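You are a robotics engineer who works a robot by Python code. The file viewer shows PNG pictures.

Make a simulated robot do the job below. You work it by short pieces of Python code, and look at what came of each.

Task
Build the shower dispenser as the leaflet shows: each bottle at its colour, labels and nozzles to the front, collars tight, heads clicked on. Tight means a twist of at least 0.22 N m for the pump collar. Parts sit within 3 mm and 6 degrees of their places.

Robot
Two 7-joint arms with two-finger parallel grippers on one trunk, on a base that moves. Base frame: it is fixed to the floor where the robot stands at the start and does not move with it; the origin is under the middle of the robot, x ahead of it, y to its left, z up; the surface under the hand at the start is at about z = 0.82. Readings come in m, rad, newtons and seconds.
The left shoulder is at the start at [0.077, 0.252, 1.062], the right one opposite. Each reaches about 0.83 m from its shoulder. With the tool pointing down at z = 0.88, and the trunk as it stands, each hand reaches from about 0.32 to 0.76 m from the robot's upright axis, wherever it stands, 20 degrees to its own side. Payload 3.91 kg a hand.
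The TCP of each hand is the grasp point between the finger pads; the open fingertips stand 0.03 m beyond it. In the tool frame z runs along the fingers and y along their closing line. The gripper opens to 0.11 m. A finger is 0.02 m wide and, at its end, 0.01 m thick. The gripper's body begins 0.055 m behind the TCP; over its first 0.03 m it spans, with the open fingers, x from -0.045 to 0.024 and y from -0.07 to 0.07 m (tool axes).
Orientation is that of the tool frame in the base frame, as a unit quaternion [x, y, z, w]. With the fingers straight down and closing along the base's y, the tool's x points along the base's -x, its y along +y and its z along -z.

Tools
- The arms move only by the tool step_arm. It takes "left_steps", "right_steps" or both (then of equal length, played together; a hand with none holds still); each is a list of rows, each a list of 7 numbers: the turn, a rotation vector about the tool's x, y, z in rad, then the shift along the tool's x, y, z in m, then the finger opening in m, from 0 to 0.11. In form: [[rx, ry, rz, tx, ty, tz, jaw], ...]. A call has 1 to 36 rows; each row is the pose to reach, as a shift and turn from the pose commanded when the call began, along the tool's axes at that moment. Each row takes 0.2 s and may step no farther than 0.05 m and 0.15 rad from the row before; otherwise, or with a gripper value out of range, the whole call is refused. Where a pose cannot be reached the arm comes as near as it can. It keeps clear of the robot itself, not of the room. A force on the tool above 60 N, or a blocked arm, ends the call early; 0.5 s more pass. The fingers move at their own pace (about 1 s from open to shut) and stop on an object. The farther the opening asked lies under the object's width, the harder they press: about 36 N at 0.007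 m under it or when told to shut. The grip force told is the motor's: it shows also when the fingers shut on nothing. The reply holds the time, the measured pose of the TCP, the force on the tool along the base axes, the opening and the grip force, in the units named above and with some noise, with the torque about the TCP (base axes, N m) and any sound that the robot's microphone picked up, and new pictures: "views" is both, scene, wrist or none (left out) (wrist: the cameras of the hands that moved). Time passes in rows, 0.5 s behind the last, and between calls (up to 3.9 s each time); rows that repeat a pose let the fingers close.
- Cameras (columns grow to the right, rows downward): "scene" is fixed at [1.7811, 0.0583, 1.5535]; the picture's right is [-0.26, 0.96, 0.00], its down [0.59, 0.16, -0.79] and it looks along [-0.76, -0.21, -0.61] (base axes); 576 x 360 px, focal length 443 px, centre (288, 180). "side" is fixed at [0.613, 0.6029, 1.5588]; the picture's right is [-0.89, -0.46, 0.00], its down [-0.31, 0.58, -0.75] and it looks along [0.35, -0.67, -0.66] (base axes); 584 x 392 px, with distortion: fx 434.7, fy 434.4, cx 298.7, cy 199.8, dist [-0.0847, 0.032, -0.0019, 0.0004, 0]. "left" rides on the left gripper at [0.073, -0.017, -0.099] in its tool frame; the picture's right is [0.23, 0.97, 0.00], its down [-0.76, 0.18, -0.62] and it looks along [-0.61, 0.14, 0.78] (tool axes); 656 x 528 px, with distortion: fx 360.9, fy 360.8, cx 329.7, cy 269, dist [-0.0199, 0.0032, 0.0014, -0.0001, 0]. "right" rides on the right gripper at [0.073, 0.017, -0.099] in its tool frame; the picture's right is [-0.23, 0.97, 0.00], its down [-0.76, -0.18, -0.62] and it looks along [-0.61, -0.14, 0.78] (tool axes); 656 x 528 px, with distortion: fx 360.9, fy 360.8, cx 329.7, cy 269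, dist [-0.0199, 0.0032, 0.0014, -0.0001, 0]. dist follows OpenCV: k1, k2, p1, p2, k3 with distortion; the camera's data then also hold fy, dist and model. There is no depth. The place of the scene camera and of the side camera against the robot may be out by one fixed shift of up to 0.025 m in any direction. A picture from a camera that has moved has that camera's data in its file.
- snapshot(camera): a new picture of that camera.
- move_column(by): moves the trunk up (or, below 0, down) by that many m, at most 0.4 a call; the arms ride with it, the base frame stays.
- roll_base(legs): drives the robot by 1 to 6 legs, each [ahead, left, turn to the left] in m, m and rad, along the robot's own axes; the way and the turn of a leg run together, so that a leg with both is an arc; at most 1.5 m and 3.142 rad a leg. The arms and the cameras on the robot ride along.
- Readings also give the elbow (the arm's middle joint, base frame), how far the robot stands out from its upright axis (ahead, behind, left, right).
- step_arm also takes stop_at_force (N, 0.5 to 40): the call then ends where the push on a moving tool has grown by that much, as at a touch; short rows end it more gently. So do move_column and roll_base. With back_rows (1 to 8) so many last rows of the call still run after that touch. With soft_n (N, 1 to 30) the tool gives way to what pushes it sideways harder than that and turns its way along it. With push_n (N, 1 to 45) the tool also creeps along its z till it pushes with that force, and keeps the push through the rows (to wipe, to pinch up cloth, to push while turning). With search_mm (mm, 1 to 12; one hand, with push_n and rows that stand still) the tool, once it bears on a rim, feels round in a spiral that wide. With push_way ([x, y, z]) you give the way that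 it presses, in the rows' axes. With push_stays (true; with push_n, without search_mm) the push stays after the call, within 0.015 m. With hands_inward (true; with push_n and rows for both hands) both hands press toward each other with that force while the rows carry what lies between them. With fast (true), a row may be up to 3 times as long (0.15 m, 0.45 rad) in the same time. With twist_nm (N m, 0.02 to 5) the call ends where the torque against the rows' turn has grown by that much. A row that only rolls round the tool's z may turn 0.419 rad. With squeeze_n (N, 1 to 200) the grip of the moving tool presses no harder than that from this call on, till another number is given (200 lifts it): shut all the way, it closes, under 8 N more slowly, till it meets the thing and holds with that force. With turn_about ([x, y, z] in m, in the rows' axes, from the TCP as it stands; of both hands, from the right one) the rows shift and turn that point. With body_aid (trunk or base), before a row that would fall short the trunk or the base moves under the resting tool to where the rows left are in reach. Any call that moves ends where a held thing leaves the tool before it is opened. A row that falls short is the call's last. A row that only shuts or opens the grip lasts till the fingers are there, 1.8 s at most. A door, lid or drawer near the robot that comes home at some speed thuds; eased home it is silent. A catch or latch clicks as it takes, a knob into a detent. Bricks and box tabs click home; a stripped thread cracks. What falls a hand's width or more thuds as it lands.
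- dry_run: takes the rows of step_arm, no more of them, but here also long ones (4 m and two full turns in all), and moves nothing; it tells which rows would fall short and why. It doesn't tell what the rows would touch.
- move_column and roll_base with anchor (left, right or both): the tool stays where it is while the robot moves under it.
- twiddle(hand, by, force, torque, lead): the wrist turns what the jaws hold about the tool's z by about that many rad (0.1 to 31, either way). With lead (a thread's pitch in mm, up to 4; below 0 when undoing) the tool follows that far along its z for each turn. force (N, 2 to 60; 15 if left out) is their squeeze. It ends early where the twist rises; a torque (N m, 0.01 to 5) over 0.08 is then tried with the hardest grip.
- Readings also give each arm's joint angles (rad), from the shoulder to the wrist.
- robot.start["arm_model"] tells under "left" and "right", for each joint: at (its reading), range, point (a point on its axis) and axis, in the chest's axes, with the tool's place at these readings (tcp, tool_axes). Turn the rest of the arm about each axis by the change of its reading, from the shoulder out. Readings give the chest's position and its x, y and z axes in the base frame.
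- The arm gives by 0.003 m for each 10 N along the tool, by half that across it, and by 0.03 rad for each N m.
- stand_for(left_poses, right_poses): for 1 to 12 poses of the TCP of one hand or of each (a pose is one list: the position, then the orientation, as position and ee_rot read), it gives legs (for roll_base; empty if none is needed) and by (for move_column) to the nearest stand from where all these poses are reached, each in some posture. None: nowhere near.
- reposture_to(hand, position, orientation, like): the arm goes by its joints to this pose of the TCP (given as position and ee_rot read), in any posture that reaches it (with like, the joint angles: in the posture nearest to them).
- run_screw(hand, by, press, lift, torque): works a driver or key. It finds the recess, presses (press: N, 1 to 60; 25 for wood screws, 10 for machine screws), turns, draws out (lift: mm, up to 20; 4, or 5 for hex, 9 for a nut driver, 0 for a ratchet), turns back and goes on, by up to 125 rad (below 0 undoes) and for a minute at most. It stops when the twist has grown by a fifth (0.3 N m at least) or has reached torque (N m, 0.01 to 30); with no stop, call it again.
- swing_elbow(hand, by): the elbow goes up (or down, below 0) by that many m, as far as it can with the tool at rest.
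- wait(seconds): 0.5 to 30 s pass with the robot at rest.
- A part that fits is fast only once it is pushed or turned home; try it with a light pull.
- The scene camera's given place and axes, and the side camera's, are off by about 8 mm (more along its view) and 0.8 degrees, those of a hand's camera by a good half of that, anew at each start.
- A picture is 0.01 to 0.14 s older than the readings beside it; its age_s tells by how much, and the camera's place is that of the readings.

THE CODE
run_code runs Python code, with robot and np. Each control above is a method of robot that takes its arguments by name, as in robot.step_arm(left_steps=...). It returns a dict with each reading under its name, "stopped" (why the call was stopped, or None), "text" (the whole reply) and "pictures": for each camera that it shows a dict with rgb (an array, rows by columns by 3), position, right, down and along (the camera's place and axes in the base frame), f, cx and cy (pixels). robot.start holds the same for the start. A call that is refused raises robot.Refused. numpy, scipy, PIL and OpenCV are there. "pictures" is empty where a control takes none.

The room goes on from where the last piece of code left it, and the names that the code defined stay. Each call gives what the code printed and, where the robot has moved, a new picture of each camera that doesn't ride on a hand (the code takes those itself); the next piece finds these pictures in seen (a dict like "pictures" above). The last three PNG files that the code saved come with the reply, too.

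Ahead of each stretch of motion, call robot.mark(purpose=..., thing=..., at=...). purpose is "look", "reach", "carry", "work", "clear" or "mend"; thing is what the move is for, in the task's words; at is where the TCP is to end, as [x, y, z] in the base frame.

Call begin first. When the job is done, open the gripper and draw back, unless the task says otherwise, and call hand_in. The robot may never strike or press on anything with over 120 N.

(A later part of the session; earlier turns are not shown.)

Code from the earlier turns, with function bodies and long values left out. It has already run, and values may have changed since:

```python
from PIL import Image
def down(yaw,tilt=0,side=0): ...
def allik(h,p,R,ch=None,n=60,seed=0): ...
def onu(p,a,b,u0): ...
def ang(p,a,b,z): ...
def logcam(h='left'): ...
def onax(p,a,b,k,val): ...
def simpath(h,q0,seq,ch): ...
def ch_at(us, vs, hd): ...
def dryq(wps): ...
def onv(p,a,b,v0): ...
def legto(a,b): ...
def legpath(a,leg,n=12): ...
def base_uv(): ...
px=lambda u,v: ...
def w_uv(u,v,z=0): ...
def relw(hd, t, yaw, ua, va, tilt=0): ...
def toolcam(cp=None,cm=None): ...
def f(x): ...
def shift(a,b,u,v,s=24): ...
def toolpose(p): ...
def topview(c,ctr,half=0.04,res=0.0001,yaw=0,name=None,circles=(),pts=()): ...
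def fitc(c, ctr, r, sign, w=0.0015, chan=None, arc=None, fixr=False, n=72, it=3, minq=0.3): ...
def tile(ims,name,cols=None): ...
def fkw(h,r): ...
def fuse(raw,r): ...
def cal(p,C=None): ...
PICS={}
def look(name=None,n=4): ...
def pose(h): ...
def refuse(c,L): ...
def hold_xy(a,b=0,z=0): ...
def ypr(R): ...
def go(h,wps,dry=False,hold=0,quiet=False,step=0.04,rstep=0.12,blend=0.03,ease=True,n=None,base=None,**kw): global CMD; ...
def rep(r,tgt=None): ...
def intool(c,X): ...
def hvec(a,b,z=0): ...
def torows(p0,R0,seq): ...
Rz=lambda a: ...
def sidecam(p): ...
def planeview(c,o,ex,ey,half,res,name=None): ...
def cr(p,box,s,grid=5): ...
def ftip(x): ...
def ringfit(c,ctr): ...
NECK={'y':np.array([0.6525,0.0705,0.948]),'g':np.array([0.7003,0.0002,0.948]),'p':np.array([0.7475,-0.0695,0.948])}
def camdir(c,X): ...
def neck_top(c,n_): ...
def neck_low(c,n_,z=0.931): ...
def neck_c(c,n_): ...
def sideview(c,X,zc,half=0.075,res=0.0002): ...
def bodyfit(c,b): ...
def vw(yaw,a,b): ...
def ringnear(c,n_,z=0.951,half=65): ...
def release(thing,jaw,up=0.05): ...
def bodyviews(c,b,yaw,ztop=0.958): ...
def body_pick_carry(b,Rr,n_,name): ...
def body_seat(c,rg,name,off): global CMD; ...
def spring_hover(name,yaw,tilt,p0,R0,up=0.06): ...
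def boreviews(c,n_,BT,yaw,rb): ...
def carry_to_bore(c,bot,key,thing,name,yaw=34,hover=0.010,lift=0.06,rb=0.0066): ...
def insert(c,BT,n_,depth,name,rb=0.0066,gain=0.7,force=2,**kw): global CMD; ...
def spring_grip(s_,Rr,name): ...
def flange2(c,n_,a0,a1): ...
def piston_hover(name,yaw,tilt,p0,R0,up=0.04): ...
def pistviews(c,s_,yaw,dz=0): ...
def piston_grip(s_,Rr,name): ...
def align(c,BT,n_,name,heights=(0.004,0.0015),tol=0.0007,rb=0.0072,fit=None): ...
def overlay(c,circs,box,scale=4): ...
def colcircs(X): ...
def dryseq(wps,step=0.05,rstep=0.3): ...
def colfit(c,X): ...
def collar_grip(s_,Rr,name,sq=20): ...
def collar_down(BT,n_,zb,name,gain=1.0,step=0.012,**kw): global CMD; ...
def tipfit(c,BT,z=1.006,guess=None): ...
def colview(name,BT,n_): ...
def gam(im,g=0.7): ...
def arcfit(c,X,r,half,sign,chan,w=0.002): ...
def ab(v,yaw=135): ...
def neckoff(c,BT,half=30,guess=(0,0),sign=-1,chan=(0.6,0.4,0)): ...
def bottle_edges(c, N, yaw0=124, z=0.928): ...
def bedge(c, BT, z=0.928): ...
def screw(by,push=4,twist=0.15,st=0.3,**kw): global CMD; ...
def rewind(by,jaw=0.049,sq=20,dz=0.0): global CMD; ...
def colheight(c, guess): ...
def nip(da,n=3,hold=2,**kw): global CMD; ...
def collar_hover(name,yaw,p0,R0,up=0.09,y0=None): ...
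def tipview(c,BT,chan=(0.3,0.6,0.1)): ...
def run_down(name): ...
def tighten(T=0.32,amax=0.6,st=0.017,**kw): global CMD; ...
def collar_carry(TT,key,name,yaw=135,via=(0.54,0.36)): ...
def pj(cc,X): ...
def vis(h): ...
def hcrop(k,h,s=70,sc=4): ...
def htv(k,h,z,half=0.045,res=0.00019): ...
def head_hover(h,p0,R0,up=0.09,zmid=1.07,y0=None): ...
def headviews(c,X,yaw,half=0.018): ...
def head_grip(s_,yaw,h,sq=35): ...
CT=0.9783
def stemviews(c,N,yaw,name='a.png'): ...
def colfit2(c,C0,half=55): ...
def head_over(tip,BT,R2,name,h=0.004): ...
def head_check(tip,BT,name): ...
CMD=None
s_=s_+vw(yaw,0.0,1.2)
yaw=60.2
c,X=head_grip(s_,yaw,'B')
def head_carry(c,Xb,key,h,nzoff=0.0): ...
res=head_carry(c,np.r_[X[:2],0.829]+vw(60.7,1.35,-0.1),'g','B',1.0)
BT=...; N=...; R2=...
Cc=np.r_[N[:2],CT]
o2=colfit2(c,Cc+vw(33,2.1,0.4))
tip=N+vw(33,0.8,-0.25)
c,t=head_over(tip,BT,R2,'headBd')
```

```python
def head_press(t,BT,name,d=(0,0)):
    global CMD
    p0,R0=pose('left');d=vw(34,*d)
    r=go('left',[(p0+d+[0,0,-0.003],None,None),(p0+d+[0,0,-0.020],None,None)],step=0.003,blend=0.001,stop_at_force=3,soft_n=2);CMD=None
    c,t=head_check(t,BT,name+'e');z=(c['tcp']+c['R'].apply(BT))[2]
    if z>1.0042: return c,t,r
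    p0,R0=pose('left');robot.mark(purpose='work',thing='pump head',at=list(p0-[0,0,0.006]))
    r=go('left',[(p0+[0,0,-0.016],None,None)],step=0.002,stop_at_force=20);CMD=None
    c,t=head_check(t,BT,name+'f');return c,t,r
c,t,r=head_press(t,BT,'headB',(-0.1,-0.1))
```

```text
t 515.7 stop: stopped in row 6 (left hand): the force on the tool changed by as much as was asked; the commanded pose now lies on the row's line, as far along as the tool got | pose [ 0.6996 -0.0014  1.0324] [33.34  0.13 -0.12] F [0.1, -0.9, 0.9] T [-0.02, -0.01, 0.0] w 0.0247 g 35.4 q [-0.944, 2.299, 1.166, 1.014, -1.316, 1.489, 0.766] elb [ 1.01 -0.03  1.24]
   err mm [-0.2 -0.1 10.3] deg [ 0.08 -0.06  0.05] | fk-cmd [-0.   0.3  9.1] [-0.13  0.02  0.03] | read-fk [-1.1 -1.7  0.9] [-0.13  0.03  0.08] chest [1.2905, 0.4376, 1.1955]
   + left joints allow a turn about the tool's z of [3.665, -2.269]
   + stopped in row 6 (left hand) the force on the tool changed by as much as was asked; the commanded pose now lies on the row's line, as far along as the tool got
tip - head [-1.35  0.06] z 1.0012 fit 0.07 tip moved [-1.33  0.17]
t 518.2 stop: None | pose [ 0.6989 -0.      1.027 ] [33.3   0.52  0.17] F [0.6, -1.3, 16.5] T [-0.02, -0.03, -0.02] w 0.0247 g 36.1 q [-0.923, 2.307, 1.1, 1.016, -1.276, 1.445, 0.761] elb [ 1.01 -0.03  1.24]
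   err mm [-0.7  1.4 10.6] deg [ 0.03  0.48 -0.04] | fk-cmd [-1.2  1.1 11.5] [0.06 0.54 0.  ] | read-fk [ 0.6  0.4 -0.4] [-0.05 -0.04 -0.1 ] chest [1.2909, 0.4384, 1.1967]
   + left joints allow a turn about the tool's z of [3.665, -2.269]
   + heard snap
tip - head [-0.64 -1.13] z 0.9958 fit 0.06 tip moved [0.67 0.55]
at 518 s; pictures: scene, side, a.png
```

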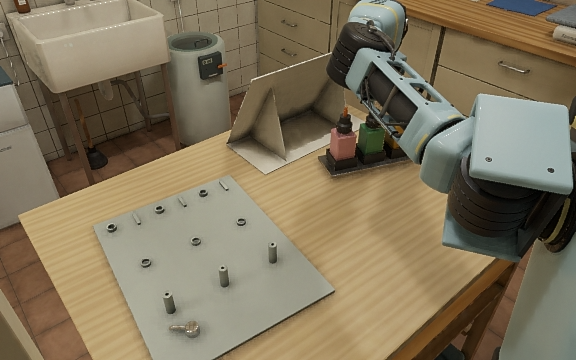

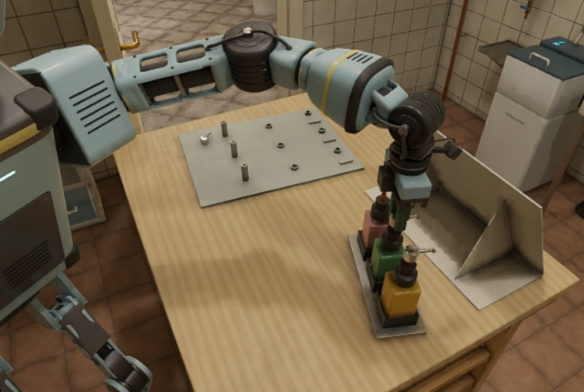

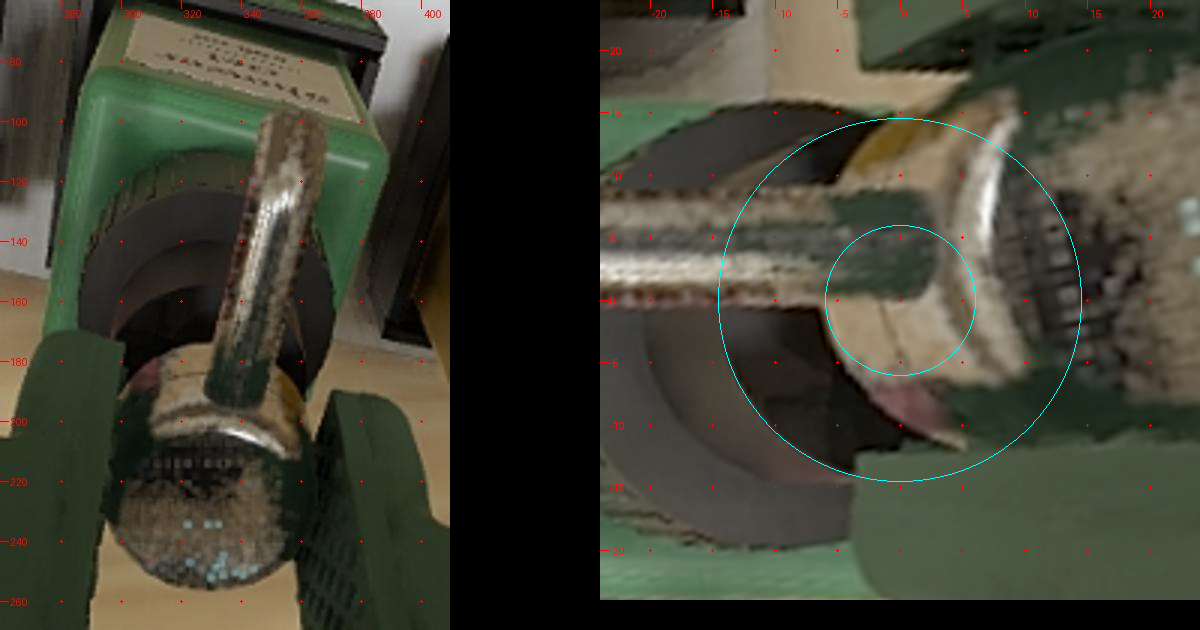

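```python
def head_pull(BT,name):
    p0,R0=pose('left')
    r=go('left',[(p0+[0,0,0.0195],None,None)],step=0.005,hold=4)
    c=look(name+'h');print('head z',(c['tcp']+c['R'].apply(BT))[2]);return c,r
c,r=head_pull(BT,'headB')
tile([cr(PICS[k],(260,40,410,200),4,10) for k in ['headBe','headBf','headBh']],'a.png')
```

```text
t 520.2 stop: None | pose [ 0.6989 -0.0014  1.038 ] [33.26  0.21 -0.16] F [0.7, 0.3, -1.8] T [0.04, -0.03, 0.0] w 0.0247 g 36.4 q [-0.899, 2.313, 1.091, 1.011, -1.267, 1.471, 0.757] elb [ 1.   -0.03  1.25]
   err mm [ 0.  -1.4 -8.4] deg [-0.11 -0.44 -0.04] | fk-cmd [-1.5 -1.4 -7. ] [-0.08 -0.46 -0.08] | read-fk [ 1.5 -0.1 -1.7] [-0.07  0.09  0.03] chest [1.2885, 0.4367, 1.1978]
   + left_mean force [0.24, -0.36, -1.16]
   + left joints allow a turn about the tool's z of [3.665, -2.269]
head z 1.0069050687840173
at 520 s; pictures: scene, side, a.png
```

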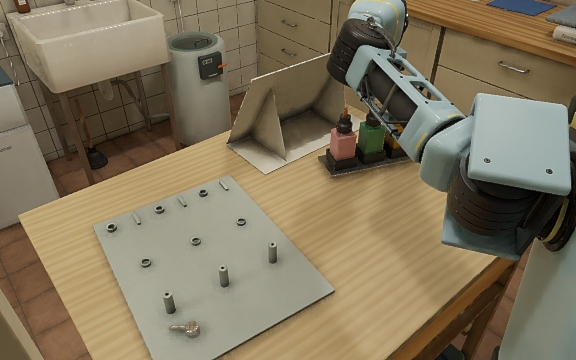

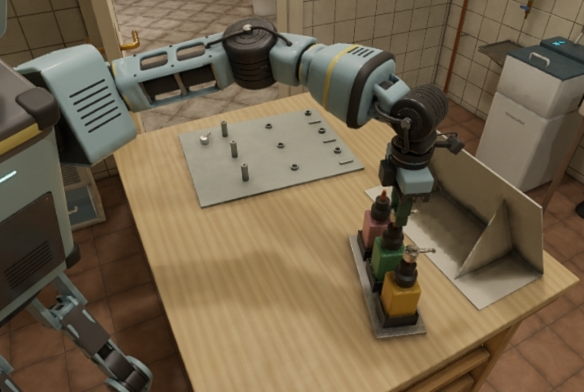

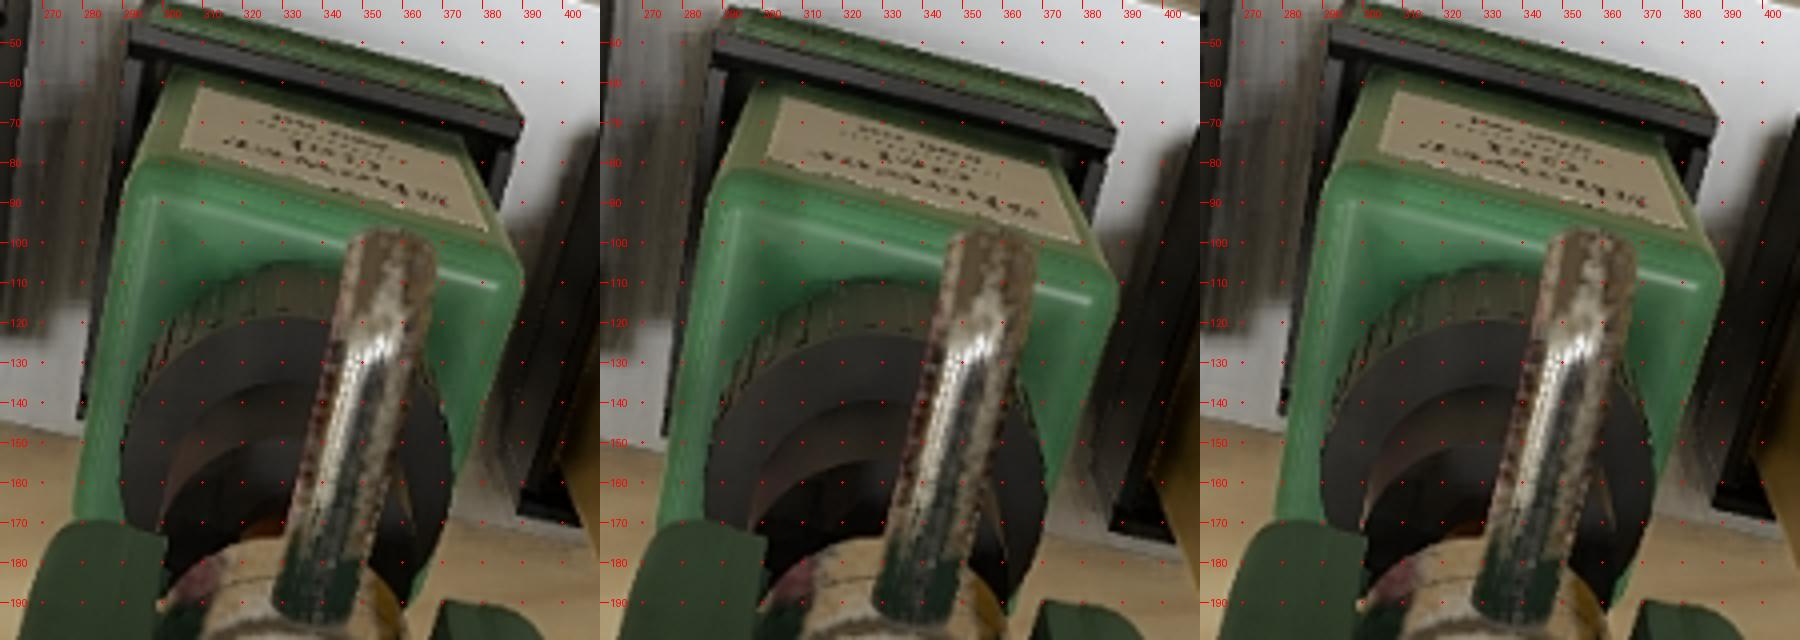

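```python
def head_set(BT,xy,name):
    global CMD
    p0,R0=pose('left');tg=np.r_[xy,0.9970]-R0.apply(BT)
    robot.mark(purpose='carry',thing='pump head',at=list(tg))
    r=go('left',[(tg,None,None)],step=0.004,stop_at_force=3.5);CMD=None
    p0,R0=release('pump head',0.042,0.04)
    c=look(name+'r');X=np.r_[xy,1.0135]
    tile(headviews(c,X,34),'b.png');return p0,R0
p0,R0=head_set(BT,[0.7000,-0.0007],'headB')
res=head_hover('A',p0,R0,up=0.044,zmid=1.05)
if res: c,s_,yaw=res
```

```text
t 521.5 stop: None | pose [ 0.6982 -0.0005  1.0279] [33.26  0.23 -0.17] F [-0.2, 0.3, 1.8] T [-0.01, -0.02, -0.03] w 0.0247 g 36.5 q [-0.915, 2.313, 1.084, 1.014, -1.265, 1.449, 0.759] elb [ 1.01 -0.03  1.24]
   err mm [-0.7  0.8 -0.2] deg [-0.02  0.01  0.01] | fk-cmd [-1.5 -1.1 -7.7] [-0.07 -0.48 -0.04] | read-fk [ 0.8  0.5 -1.2] [-0.08  0.1  -0.01] chest [1.2887, 0.4368, 1.1978]
   + left joints allow a turn about the tool's z of [3.665, -2.269]
t 526.7 stop: None | pose [ 1.348  -0.2421  0.8877] [101.8   -0.23   0.24] F [0.4, -0.3, 0.3] T [0.0, 0.01, -0.03] w 0.0421 g 0.1 q [-0.806, 0.394, 1.4, 1.763, -1.927, 1.628, 0.874] elb [1.52 0.02 1.07]
   err mm [-0.5  1.  -1.8] deg [ 0.18  0.29 -0.2 ] | fk-cmd [ 0.2 -0.9 -1.1] [ 0.15  0.2  -0.11] | read-fk [ 0.3  1.6 -1.1] [ 0.08 -0.01 -0.1 ] chest [1.2886, 0.4368, 1.1977]
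   + left joints allow a turn about the tool's z of [3.84, -2.269]
at 527 s; pictures: scene, side, b.png, a.png
```

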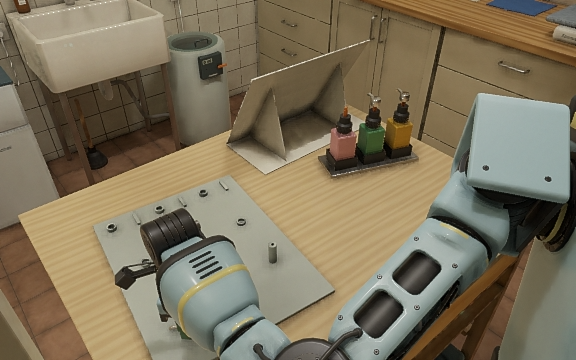

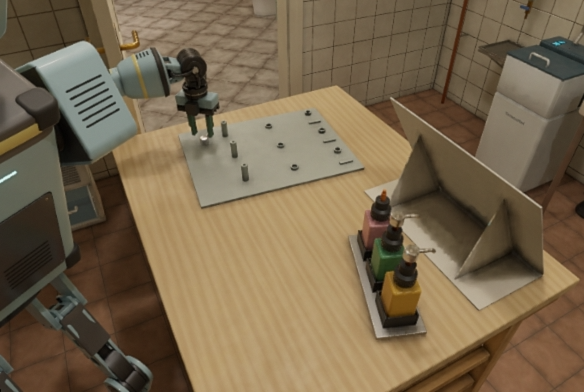

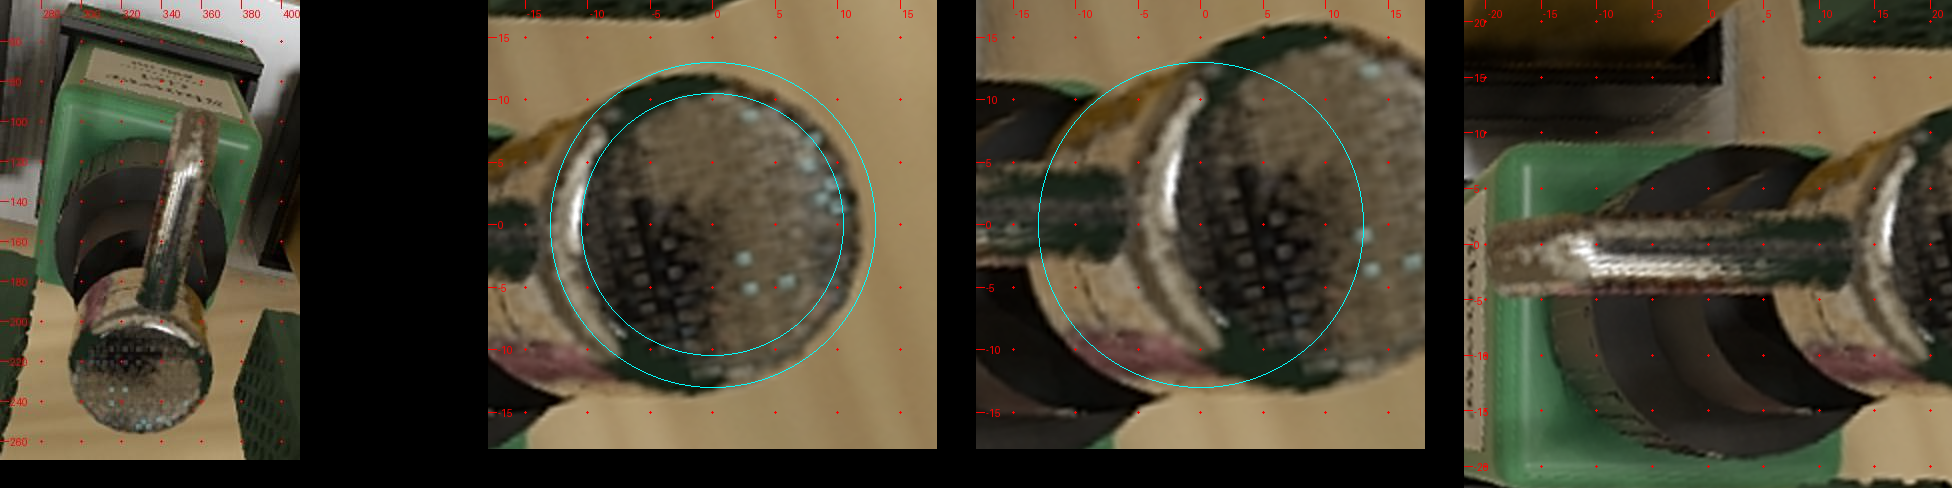

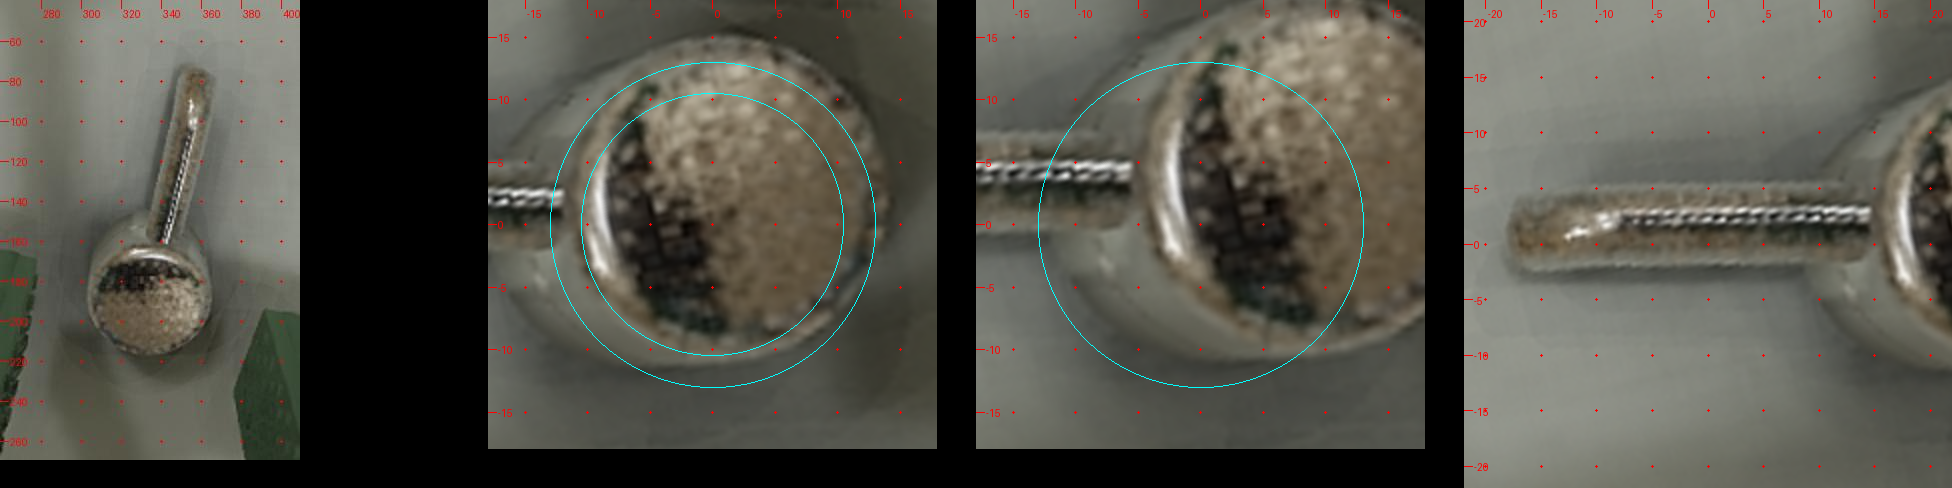

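```python
s_=s_+vw(yaw,1.2,2.0);yaw=102.7
c,X=head_grip(s_,yaw,'A')
```

```text
t 528.7 stop: None | pose [ 1.3466 -0.2428  0.863 ] [102.88   0.08  -0.25] F [0.3, 0.1, -0.3] T [0.01, -0.01, -0.03] w 0.0251 g 36.1 q [-0.777, 0.394, 1.34, 1.737, -1.97, 1.583, 0.888] elb [1.51 0.02 1.06]
   err mm [-0.4  0.4  0. ] deg [ 0.03  0.05 -0.36] | fk-cmd [-0.4 -0.9  0. ] [ 0.17  0.01 -0.01] | read-fk [ 1.   0.6 -0.6] [ 0.06 -0.13  0.04] chest [1.2886, 0.4367, 1.1978]
   + left_mean force [0.0, 0.11, 0.1]
   + left joints allow a turn about the tool's z of [3.84, -2.443]
axis point [ 1.3466 -0.2428  0.8455] est - axis [0.48 0.24]
at 529 s; pictures: scene, side, a.png
```

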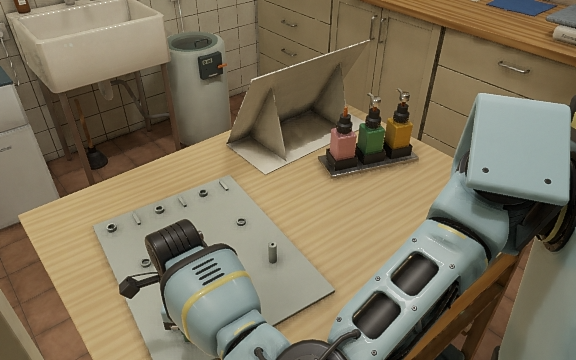

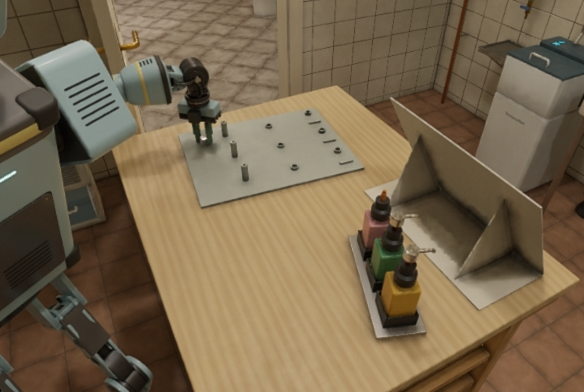

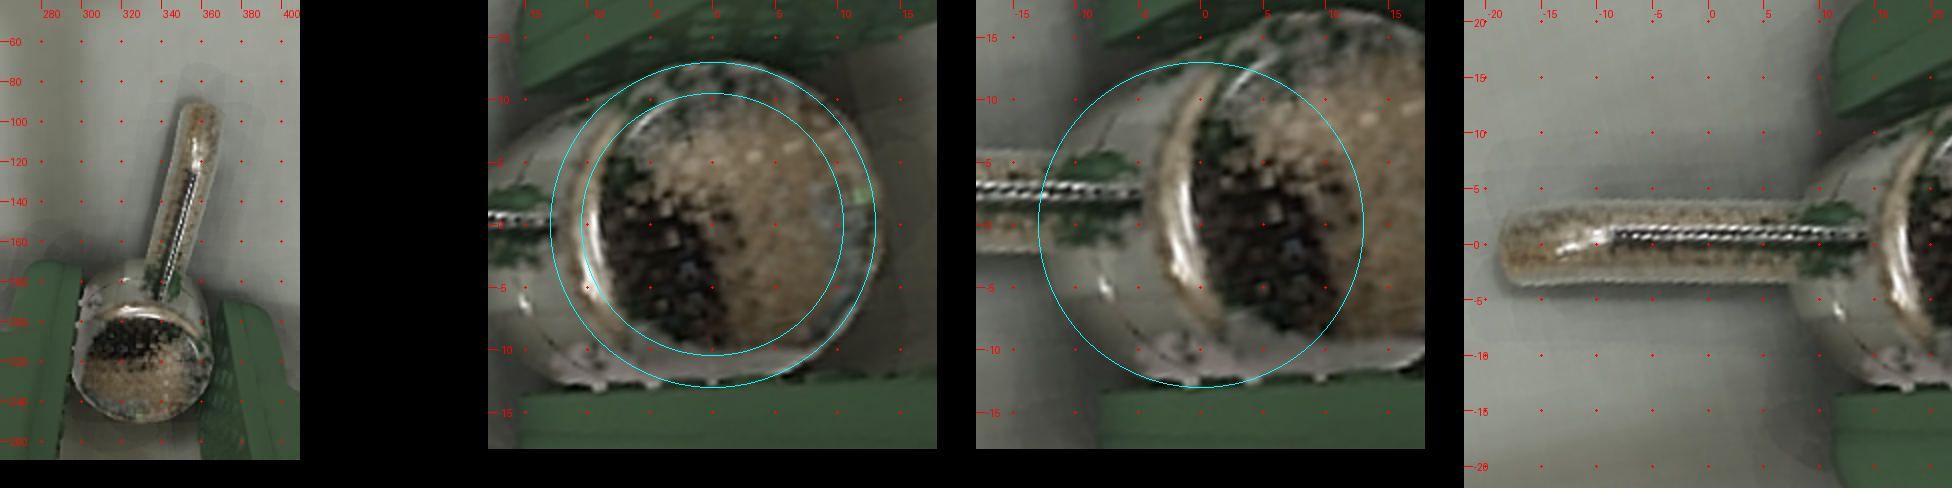

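```python
res=head_carry(c,np.r_[X[:2],0.829]+vw(102.9,0.5,0),'p','A',0.0)
if res: c,BT,N,R2=res;print(BT)
```

```text
t 533.2 stop: None | pose [ 0.7551 -0.0605  1.0561] [33.93  0.25 -0.09] F [0.6, 0.6, 0.1] T [-0.02, 0.0, 0.0] w 0.0251 g 35.7 q [-0.866, 2.066, 1.213, 1.211, -1.407, 1.571, 0.759] elb [ 1.06 -0.08  1.24]
   err mm [-1.2 -1.1 -2. ] deg [-0.22  0.16 -0.07] | fk-cmd [-1.1 -3.  -1.2] [-0.07  0.1  -0.04] | read-fk [ 0.9  0.4 -1.6] [ 0.06  0.02 -0.13] chest [1.2886, 0.4367, 1.198]
   + left joints allow a turn about the tool's z of [3.665, -2.269]
[-0.0005  0.0001  0.034 ]
at 533 s; pictures: scene, side, a.png
```

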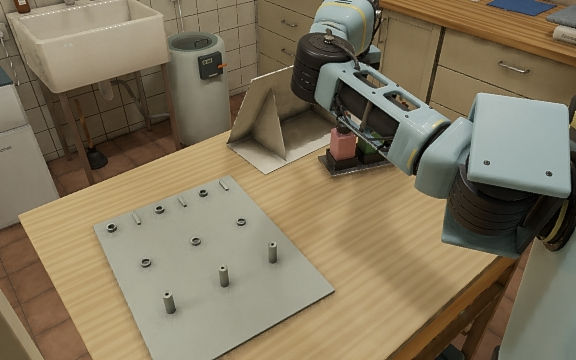

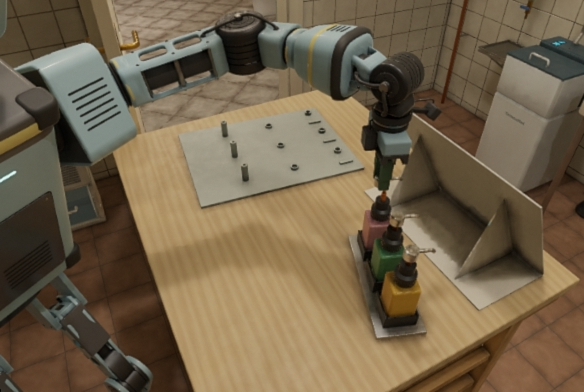

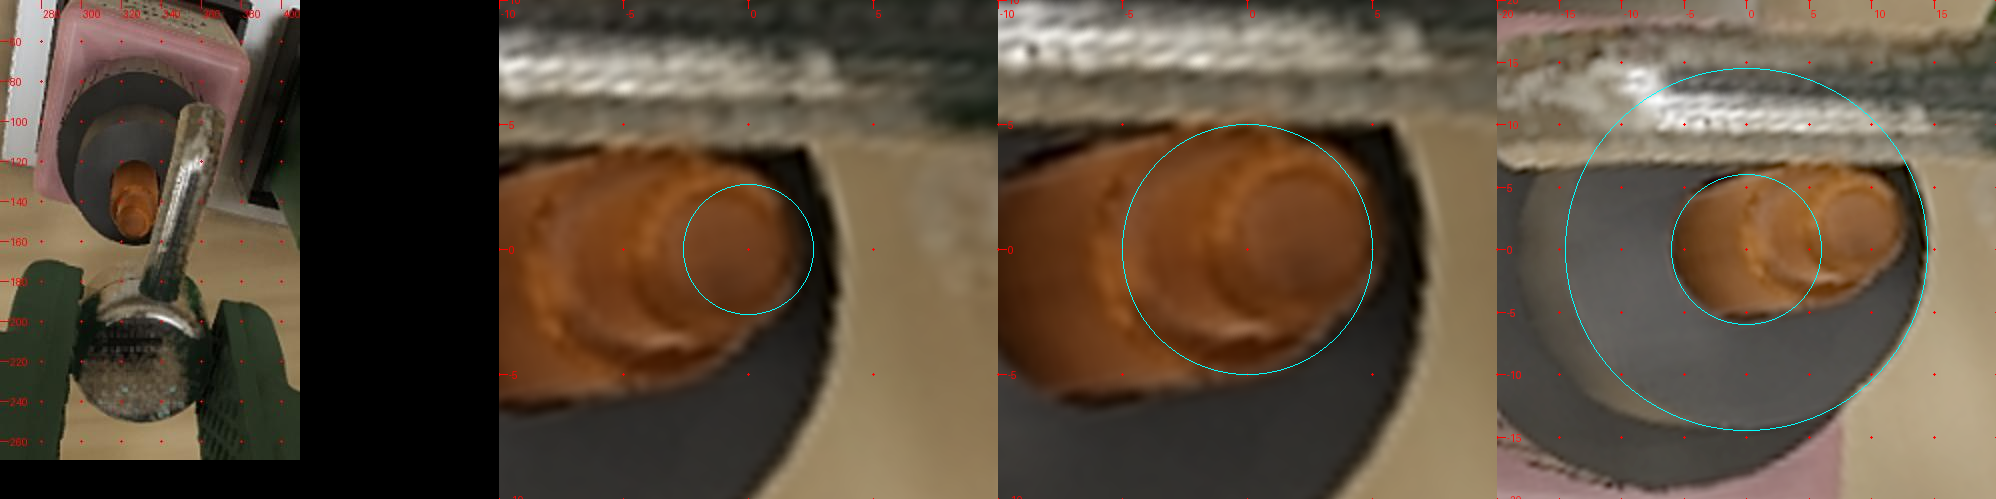

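```python
Cc=np.r_[N[:2],CT];A_=camdir(c,Cc);o=fitc(c,Cc,0.0145,0,w=0.0012,arc=(A_+180-25,A_+180+170),fixr=True,it=4);print('collar',ab(o[0]-Cc,34),o[2])
o2=colfit2(c,o[0]);print('near arc',ab(o2[0]-Cc,34),o2[1])
tip=N+vw(34,-0.8,-0.1);rel=(tip-o[0])*[1,1,0]
c,t=head_over(tip,BT,R2,'headAd')
```

```text
collar [-0.03  0.17] 0.06273610685589207
near arc [-0.04  0.14] 0.06649672019508682
tip - head [-0.79 -0.92] z 1.0124 fit 0.09 tip moved [0.59 0.33]
at 535 s; pictures: scene, side, a.png
```

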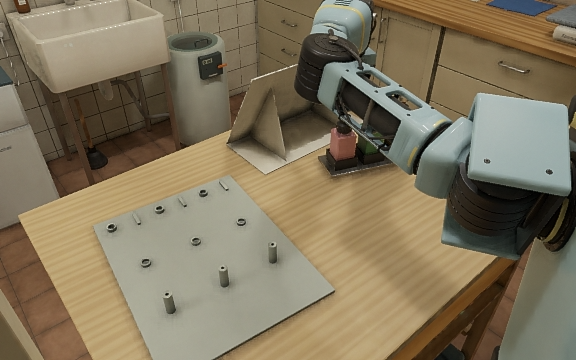

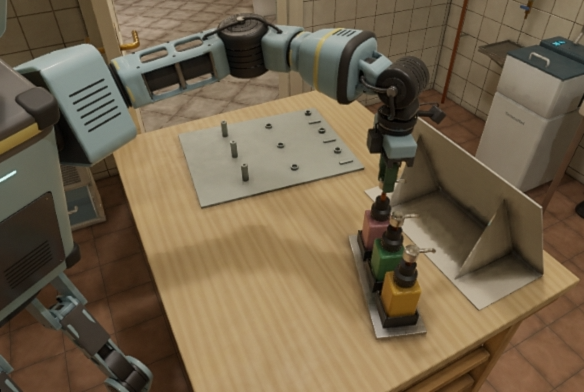

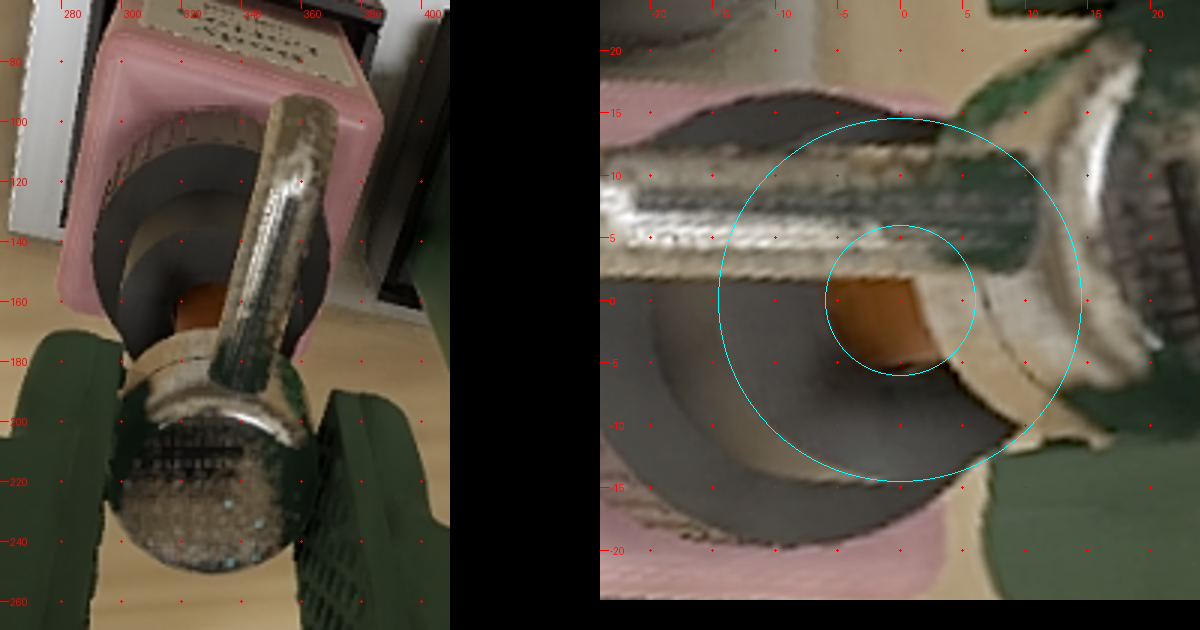

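```python
c,t,r=head_press(t,BT,'headA',(-0.6,-0.65))
```

```text
t 536.5 stop: stopped in row 7 (left hand): the force on the tool changed by as much as was asked; the commanded pose now lies on the row's line, as far along as the tool got | pose [ 0.7464 -0.0709  1.0355] [33.98 -0.19 -0.19] F [-0.8, 1.0, 0.6] T [-0.01, 0.01, -0.01] w 0.0251 g 35.8 q [-0.906, 2.096, 1.187, 1.131, -1.384, 1.527, 0.705] elb [ 1.05 -0.08  1.24]
   err mm [-0.5  0.   9.1] deg [-0.01 -0.01 -0.  ] | fk-cmd [-1.5 -0.9 10.4] [-0.05 -0.14 -0.07] | read-fk [ 1.5  0.2 -1.4] [-0.04 -0.01 -0.03] chest [1.2885, 0.4365, 1.1979]
   + left joints allow a turn about the tool's z of [3.665, -2.269]
   + stopped in row 7 (left hand) the force on the tool changed by as much as was asked; the commanded pose now lies on the row's line, as far along as the tool got
tip - head [-0.15 -0.08] z 1.0015 fit 0.05 tip moved [-0.39  0.5 ]
t 538.9 stop: None | pose [ 0.7466 -0.0693  1.0289] [34.05  0.16 -0.1 ] F [0.5, -1.2, 17.2] T [-0.07, -0.05, -0.01] w 0.0251 g 36.3 q [-0.906, 2.105, 1.14, 1.127, -1.361, 1.487, 0.702] elb [ 1.05 -0.07  1.24]
   err mm [0.2 1.6 9.4] deg [-0.12  0.34  0.07] | fk-cmd [-1.2  1.1  9.6] [-0.03  0.31  0.07] | read-fk [ 1.4  0.8 -0.3] [-0.06  0.03  0.03] chest [1.2907, 0.438, 1.199]
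   + left joints allow a turn about the tool's z of [3.665, -2.269]
   + heard snap
tip - head [-0.51 -1.46] z 0.9949 fit 0.04 tip moved [ 0.51 -0.09]
at 539 s; pictures: scene, side, a.png
```

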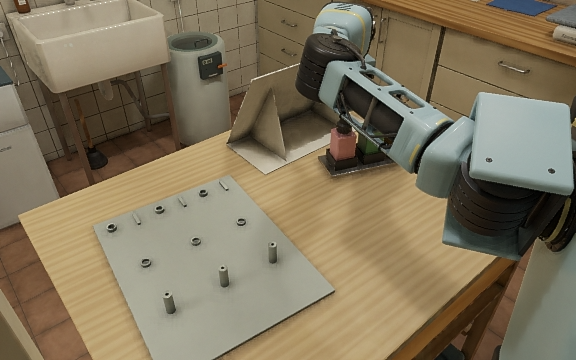

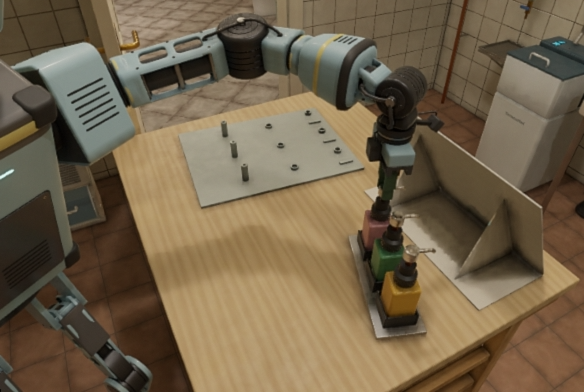

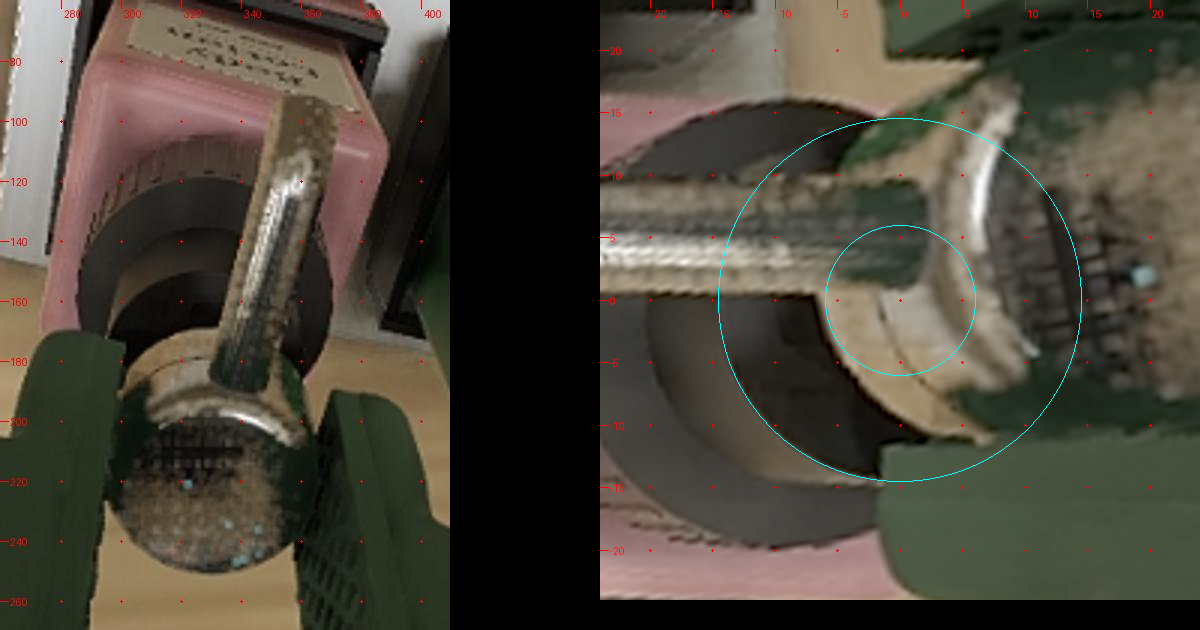

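```python
c,r=head_pull(BT,'headA')
tile([cr(PICS[k],(260,40,410,200),4,10) for k in ['headAe','headAf','headAh']],'a.png')
# socket rims seen from the front, for the set-down point
tile([topview(PICS[k],np.r_[NECK[q][:2],0.865],0.045,0.00015,yaw=34) for k,q in [('headCr','y'),('headBr','g'),('headAh','p')]],'b.png')
```

```text
t 540.9 stop: None | pose [ 0.7468 -0.0708  1.0388] [33.94 -0.2  -0.27] F [1.9, -0.1, -0.7] T [0.02, 0.04, -0.01] w 0.0251 g 35.9 q [-0.878, 2.107, 1.133, 1.124, -1.356, 1.513, 0.696] elb [ 1.06 -0.07  1.24]
   err mm [ 0.2 -1.5 -9.6] deg [ 0.06 -0.4  -0.12] | fk-cmd [-0.2 -1.3 -9.5] [ 0.1  -0.32 -0.21] | read-fk [-1.3 -0.3  0.3] [-0.05 -0.15  0.09] chest [1.2905, 0.4376, 1.1979]
   + left_mean force [0.26, -0.04, -0.99]
   + left joints allow a turn about the tool's z of [3.665, -2.269]
head z 1.0047572224641441
at 541 s; pictures: scene, side, a.png, b.png
```

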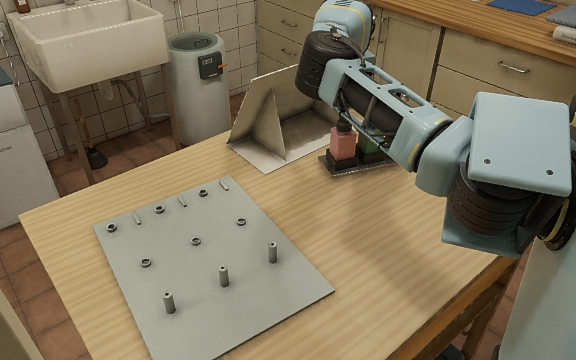

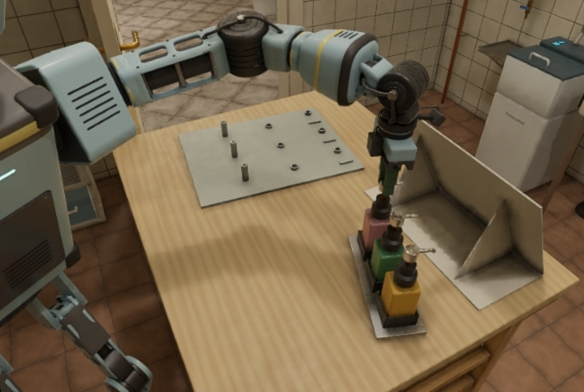

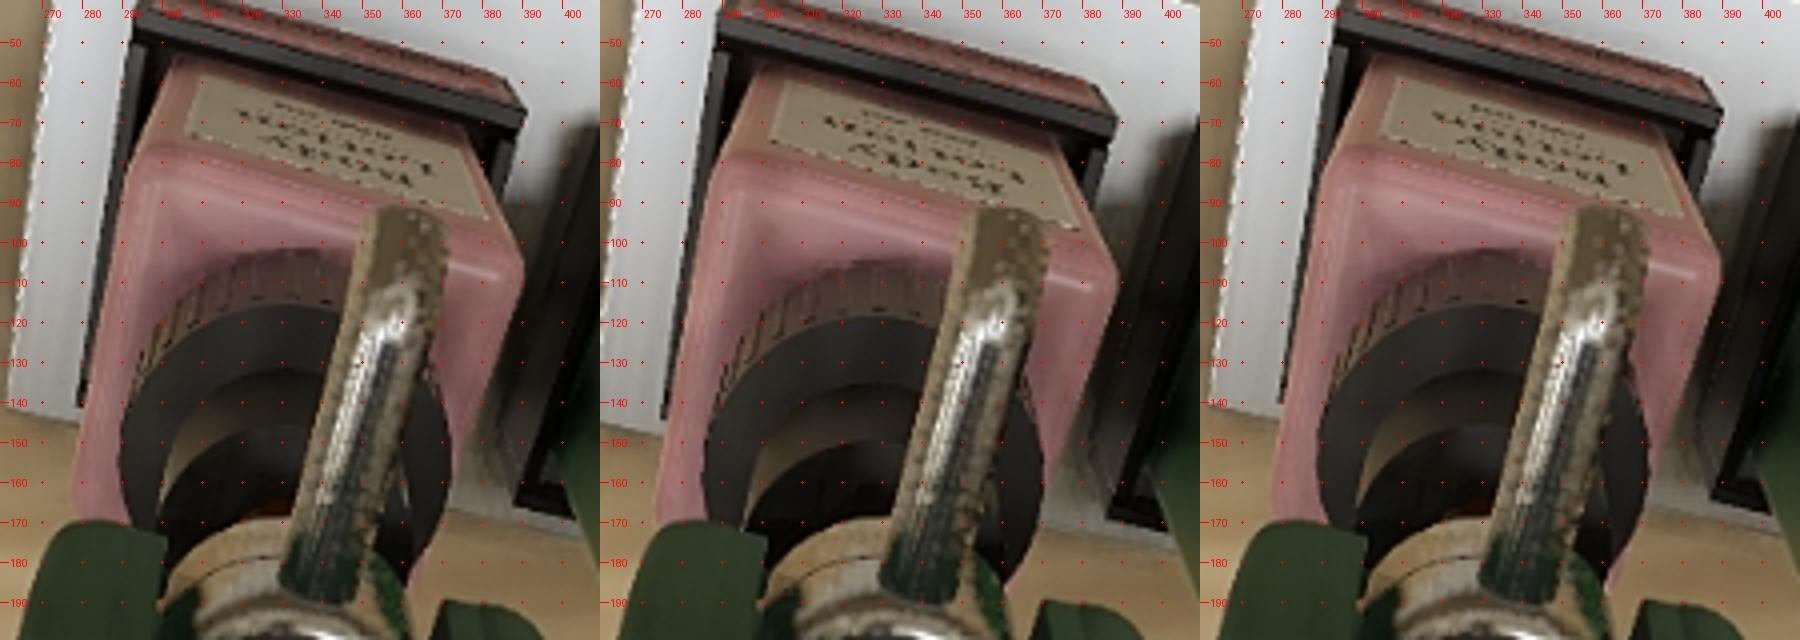

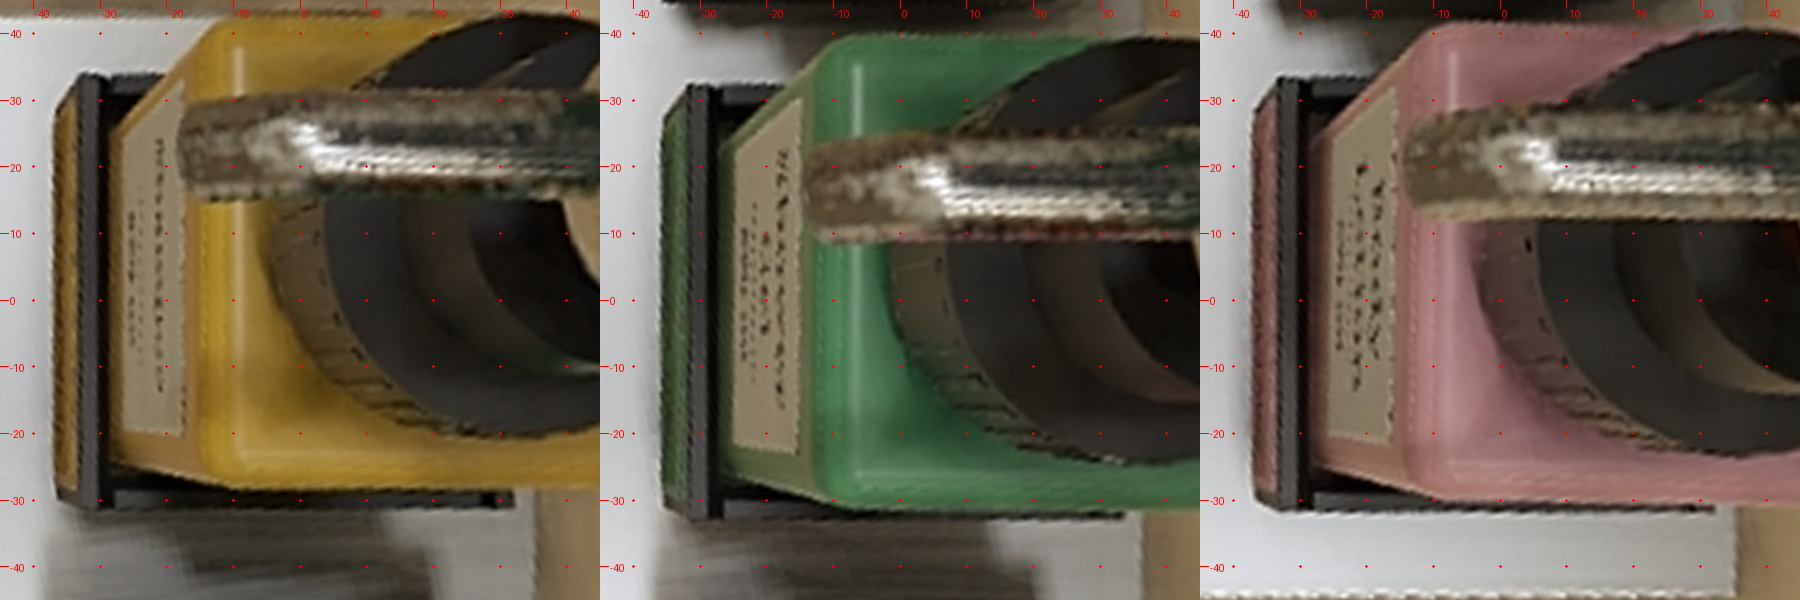

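```python
p0,R0=head_set(BT,[0.7468,-0.0706],'headA')
c=PICS['headAr'];Image.fromarray(c['rgb']).resize((1312,1056),Image.BICUBIC).save('a.png')
```

```text
t 542.2 stop: None | pose [ 0.7467 -0.0699  1.0312] [33.95 -0.23 -0.31] F [-0.7, -0.6, -0.4] T [-0.04, -0.03, -0.01] w 0.0251 g 36.4 q [-0.89, 2.108, 1.127, 1.126, -1.354, 1.497, 0.7] elb [ 1.05 -0.07  1.24]
   err mm [0.5 1.  0.2] deg [-0.02 -0.05  0.02] | fk-cmd [ 0.2 -0.5 -9.3] [ 0.07 -0.41 -0.08] | read-fk [ 0.  -0.5 -0.5] [-0.13 -0.09 -0.03] chest [1.2905, 0.4376, 1.1979]
   + left joints allow a turn about the tool's z of [3.665, -2.269]
at 543 s; pictures: scene, side, b.png, a.png
```

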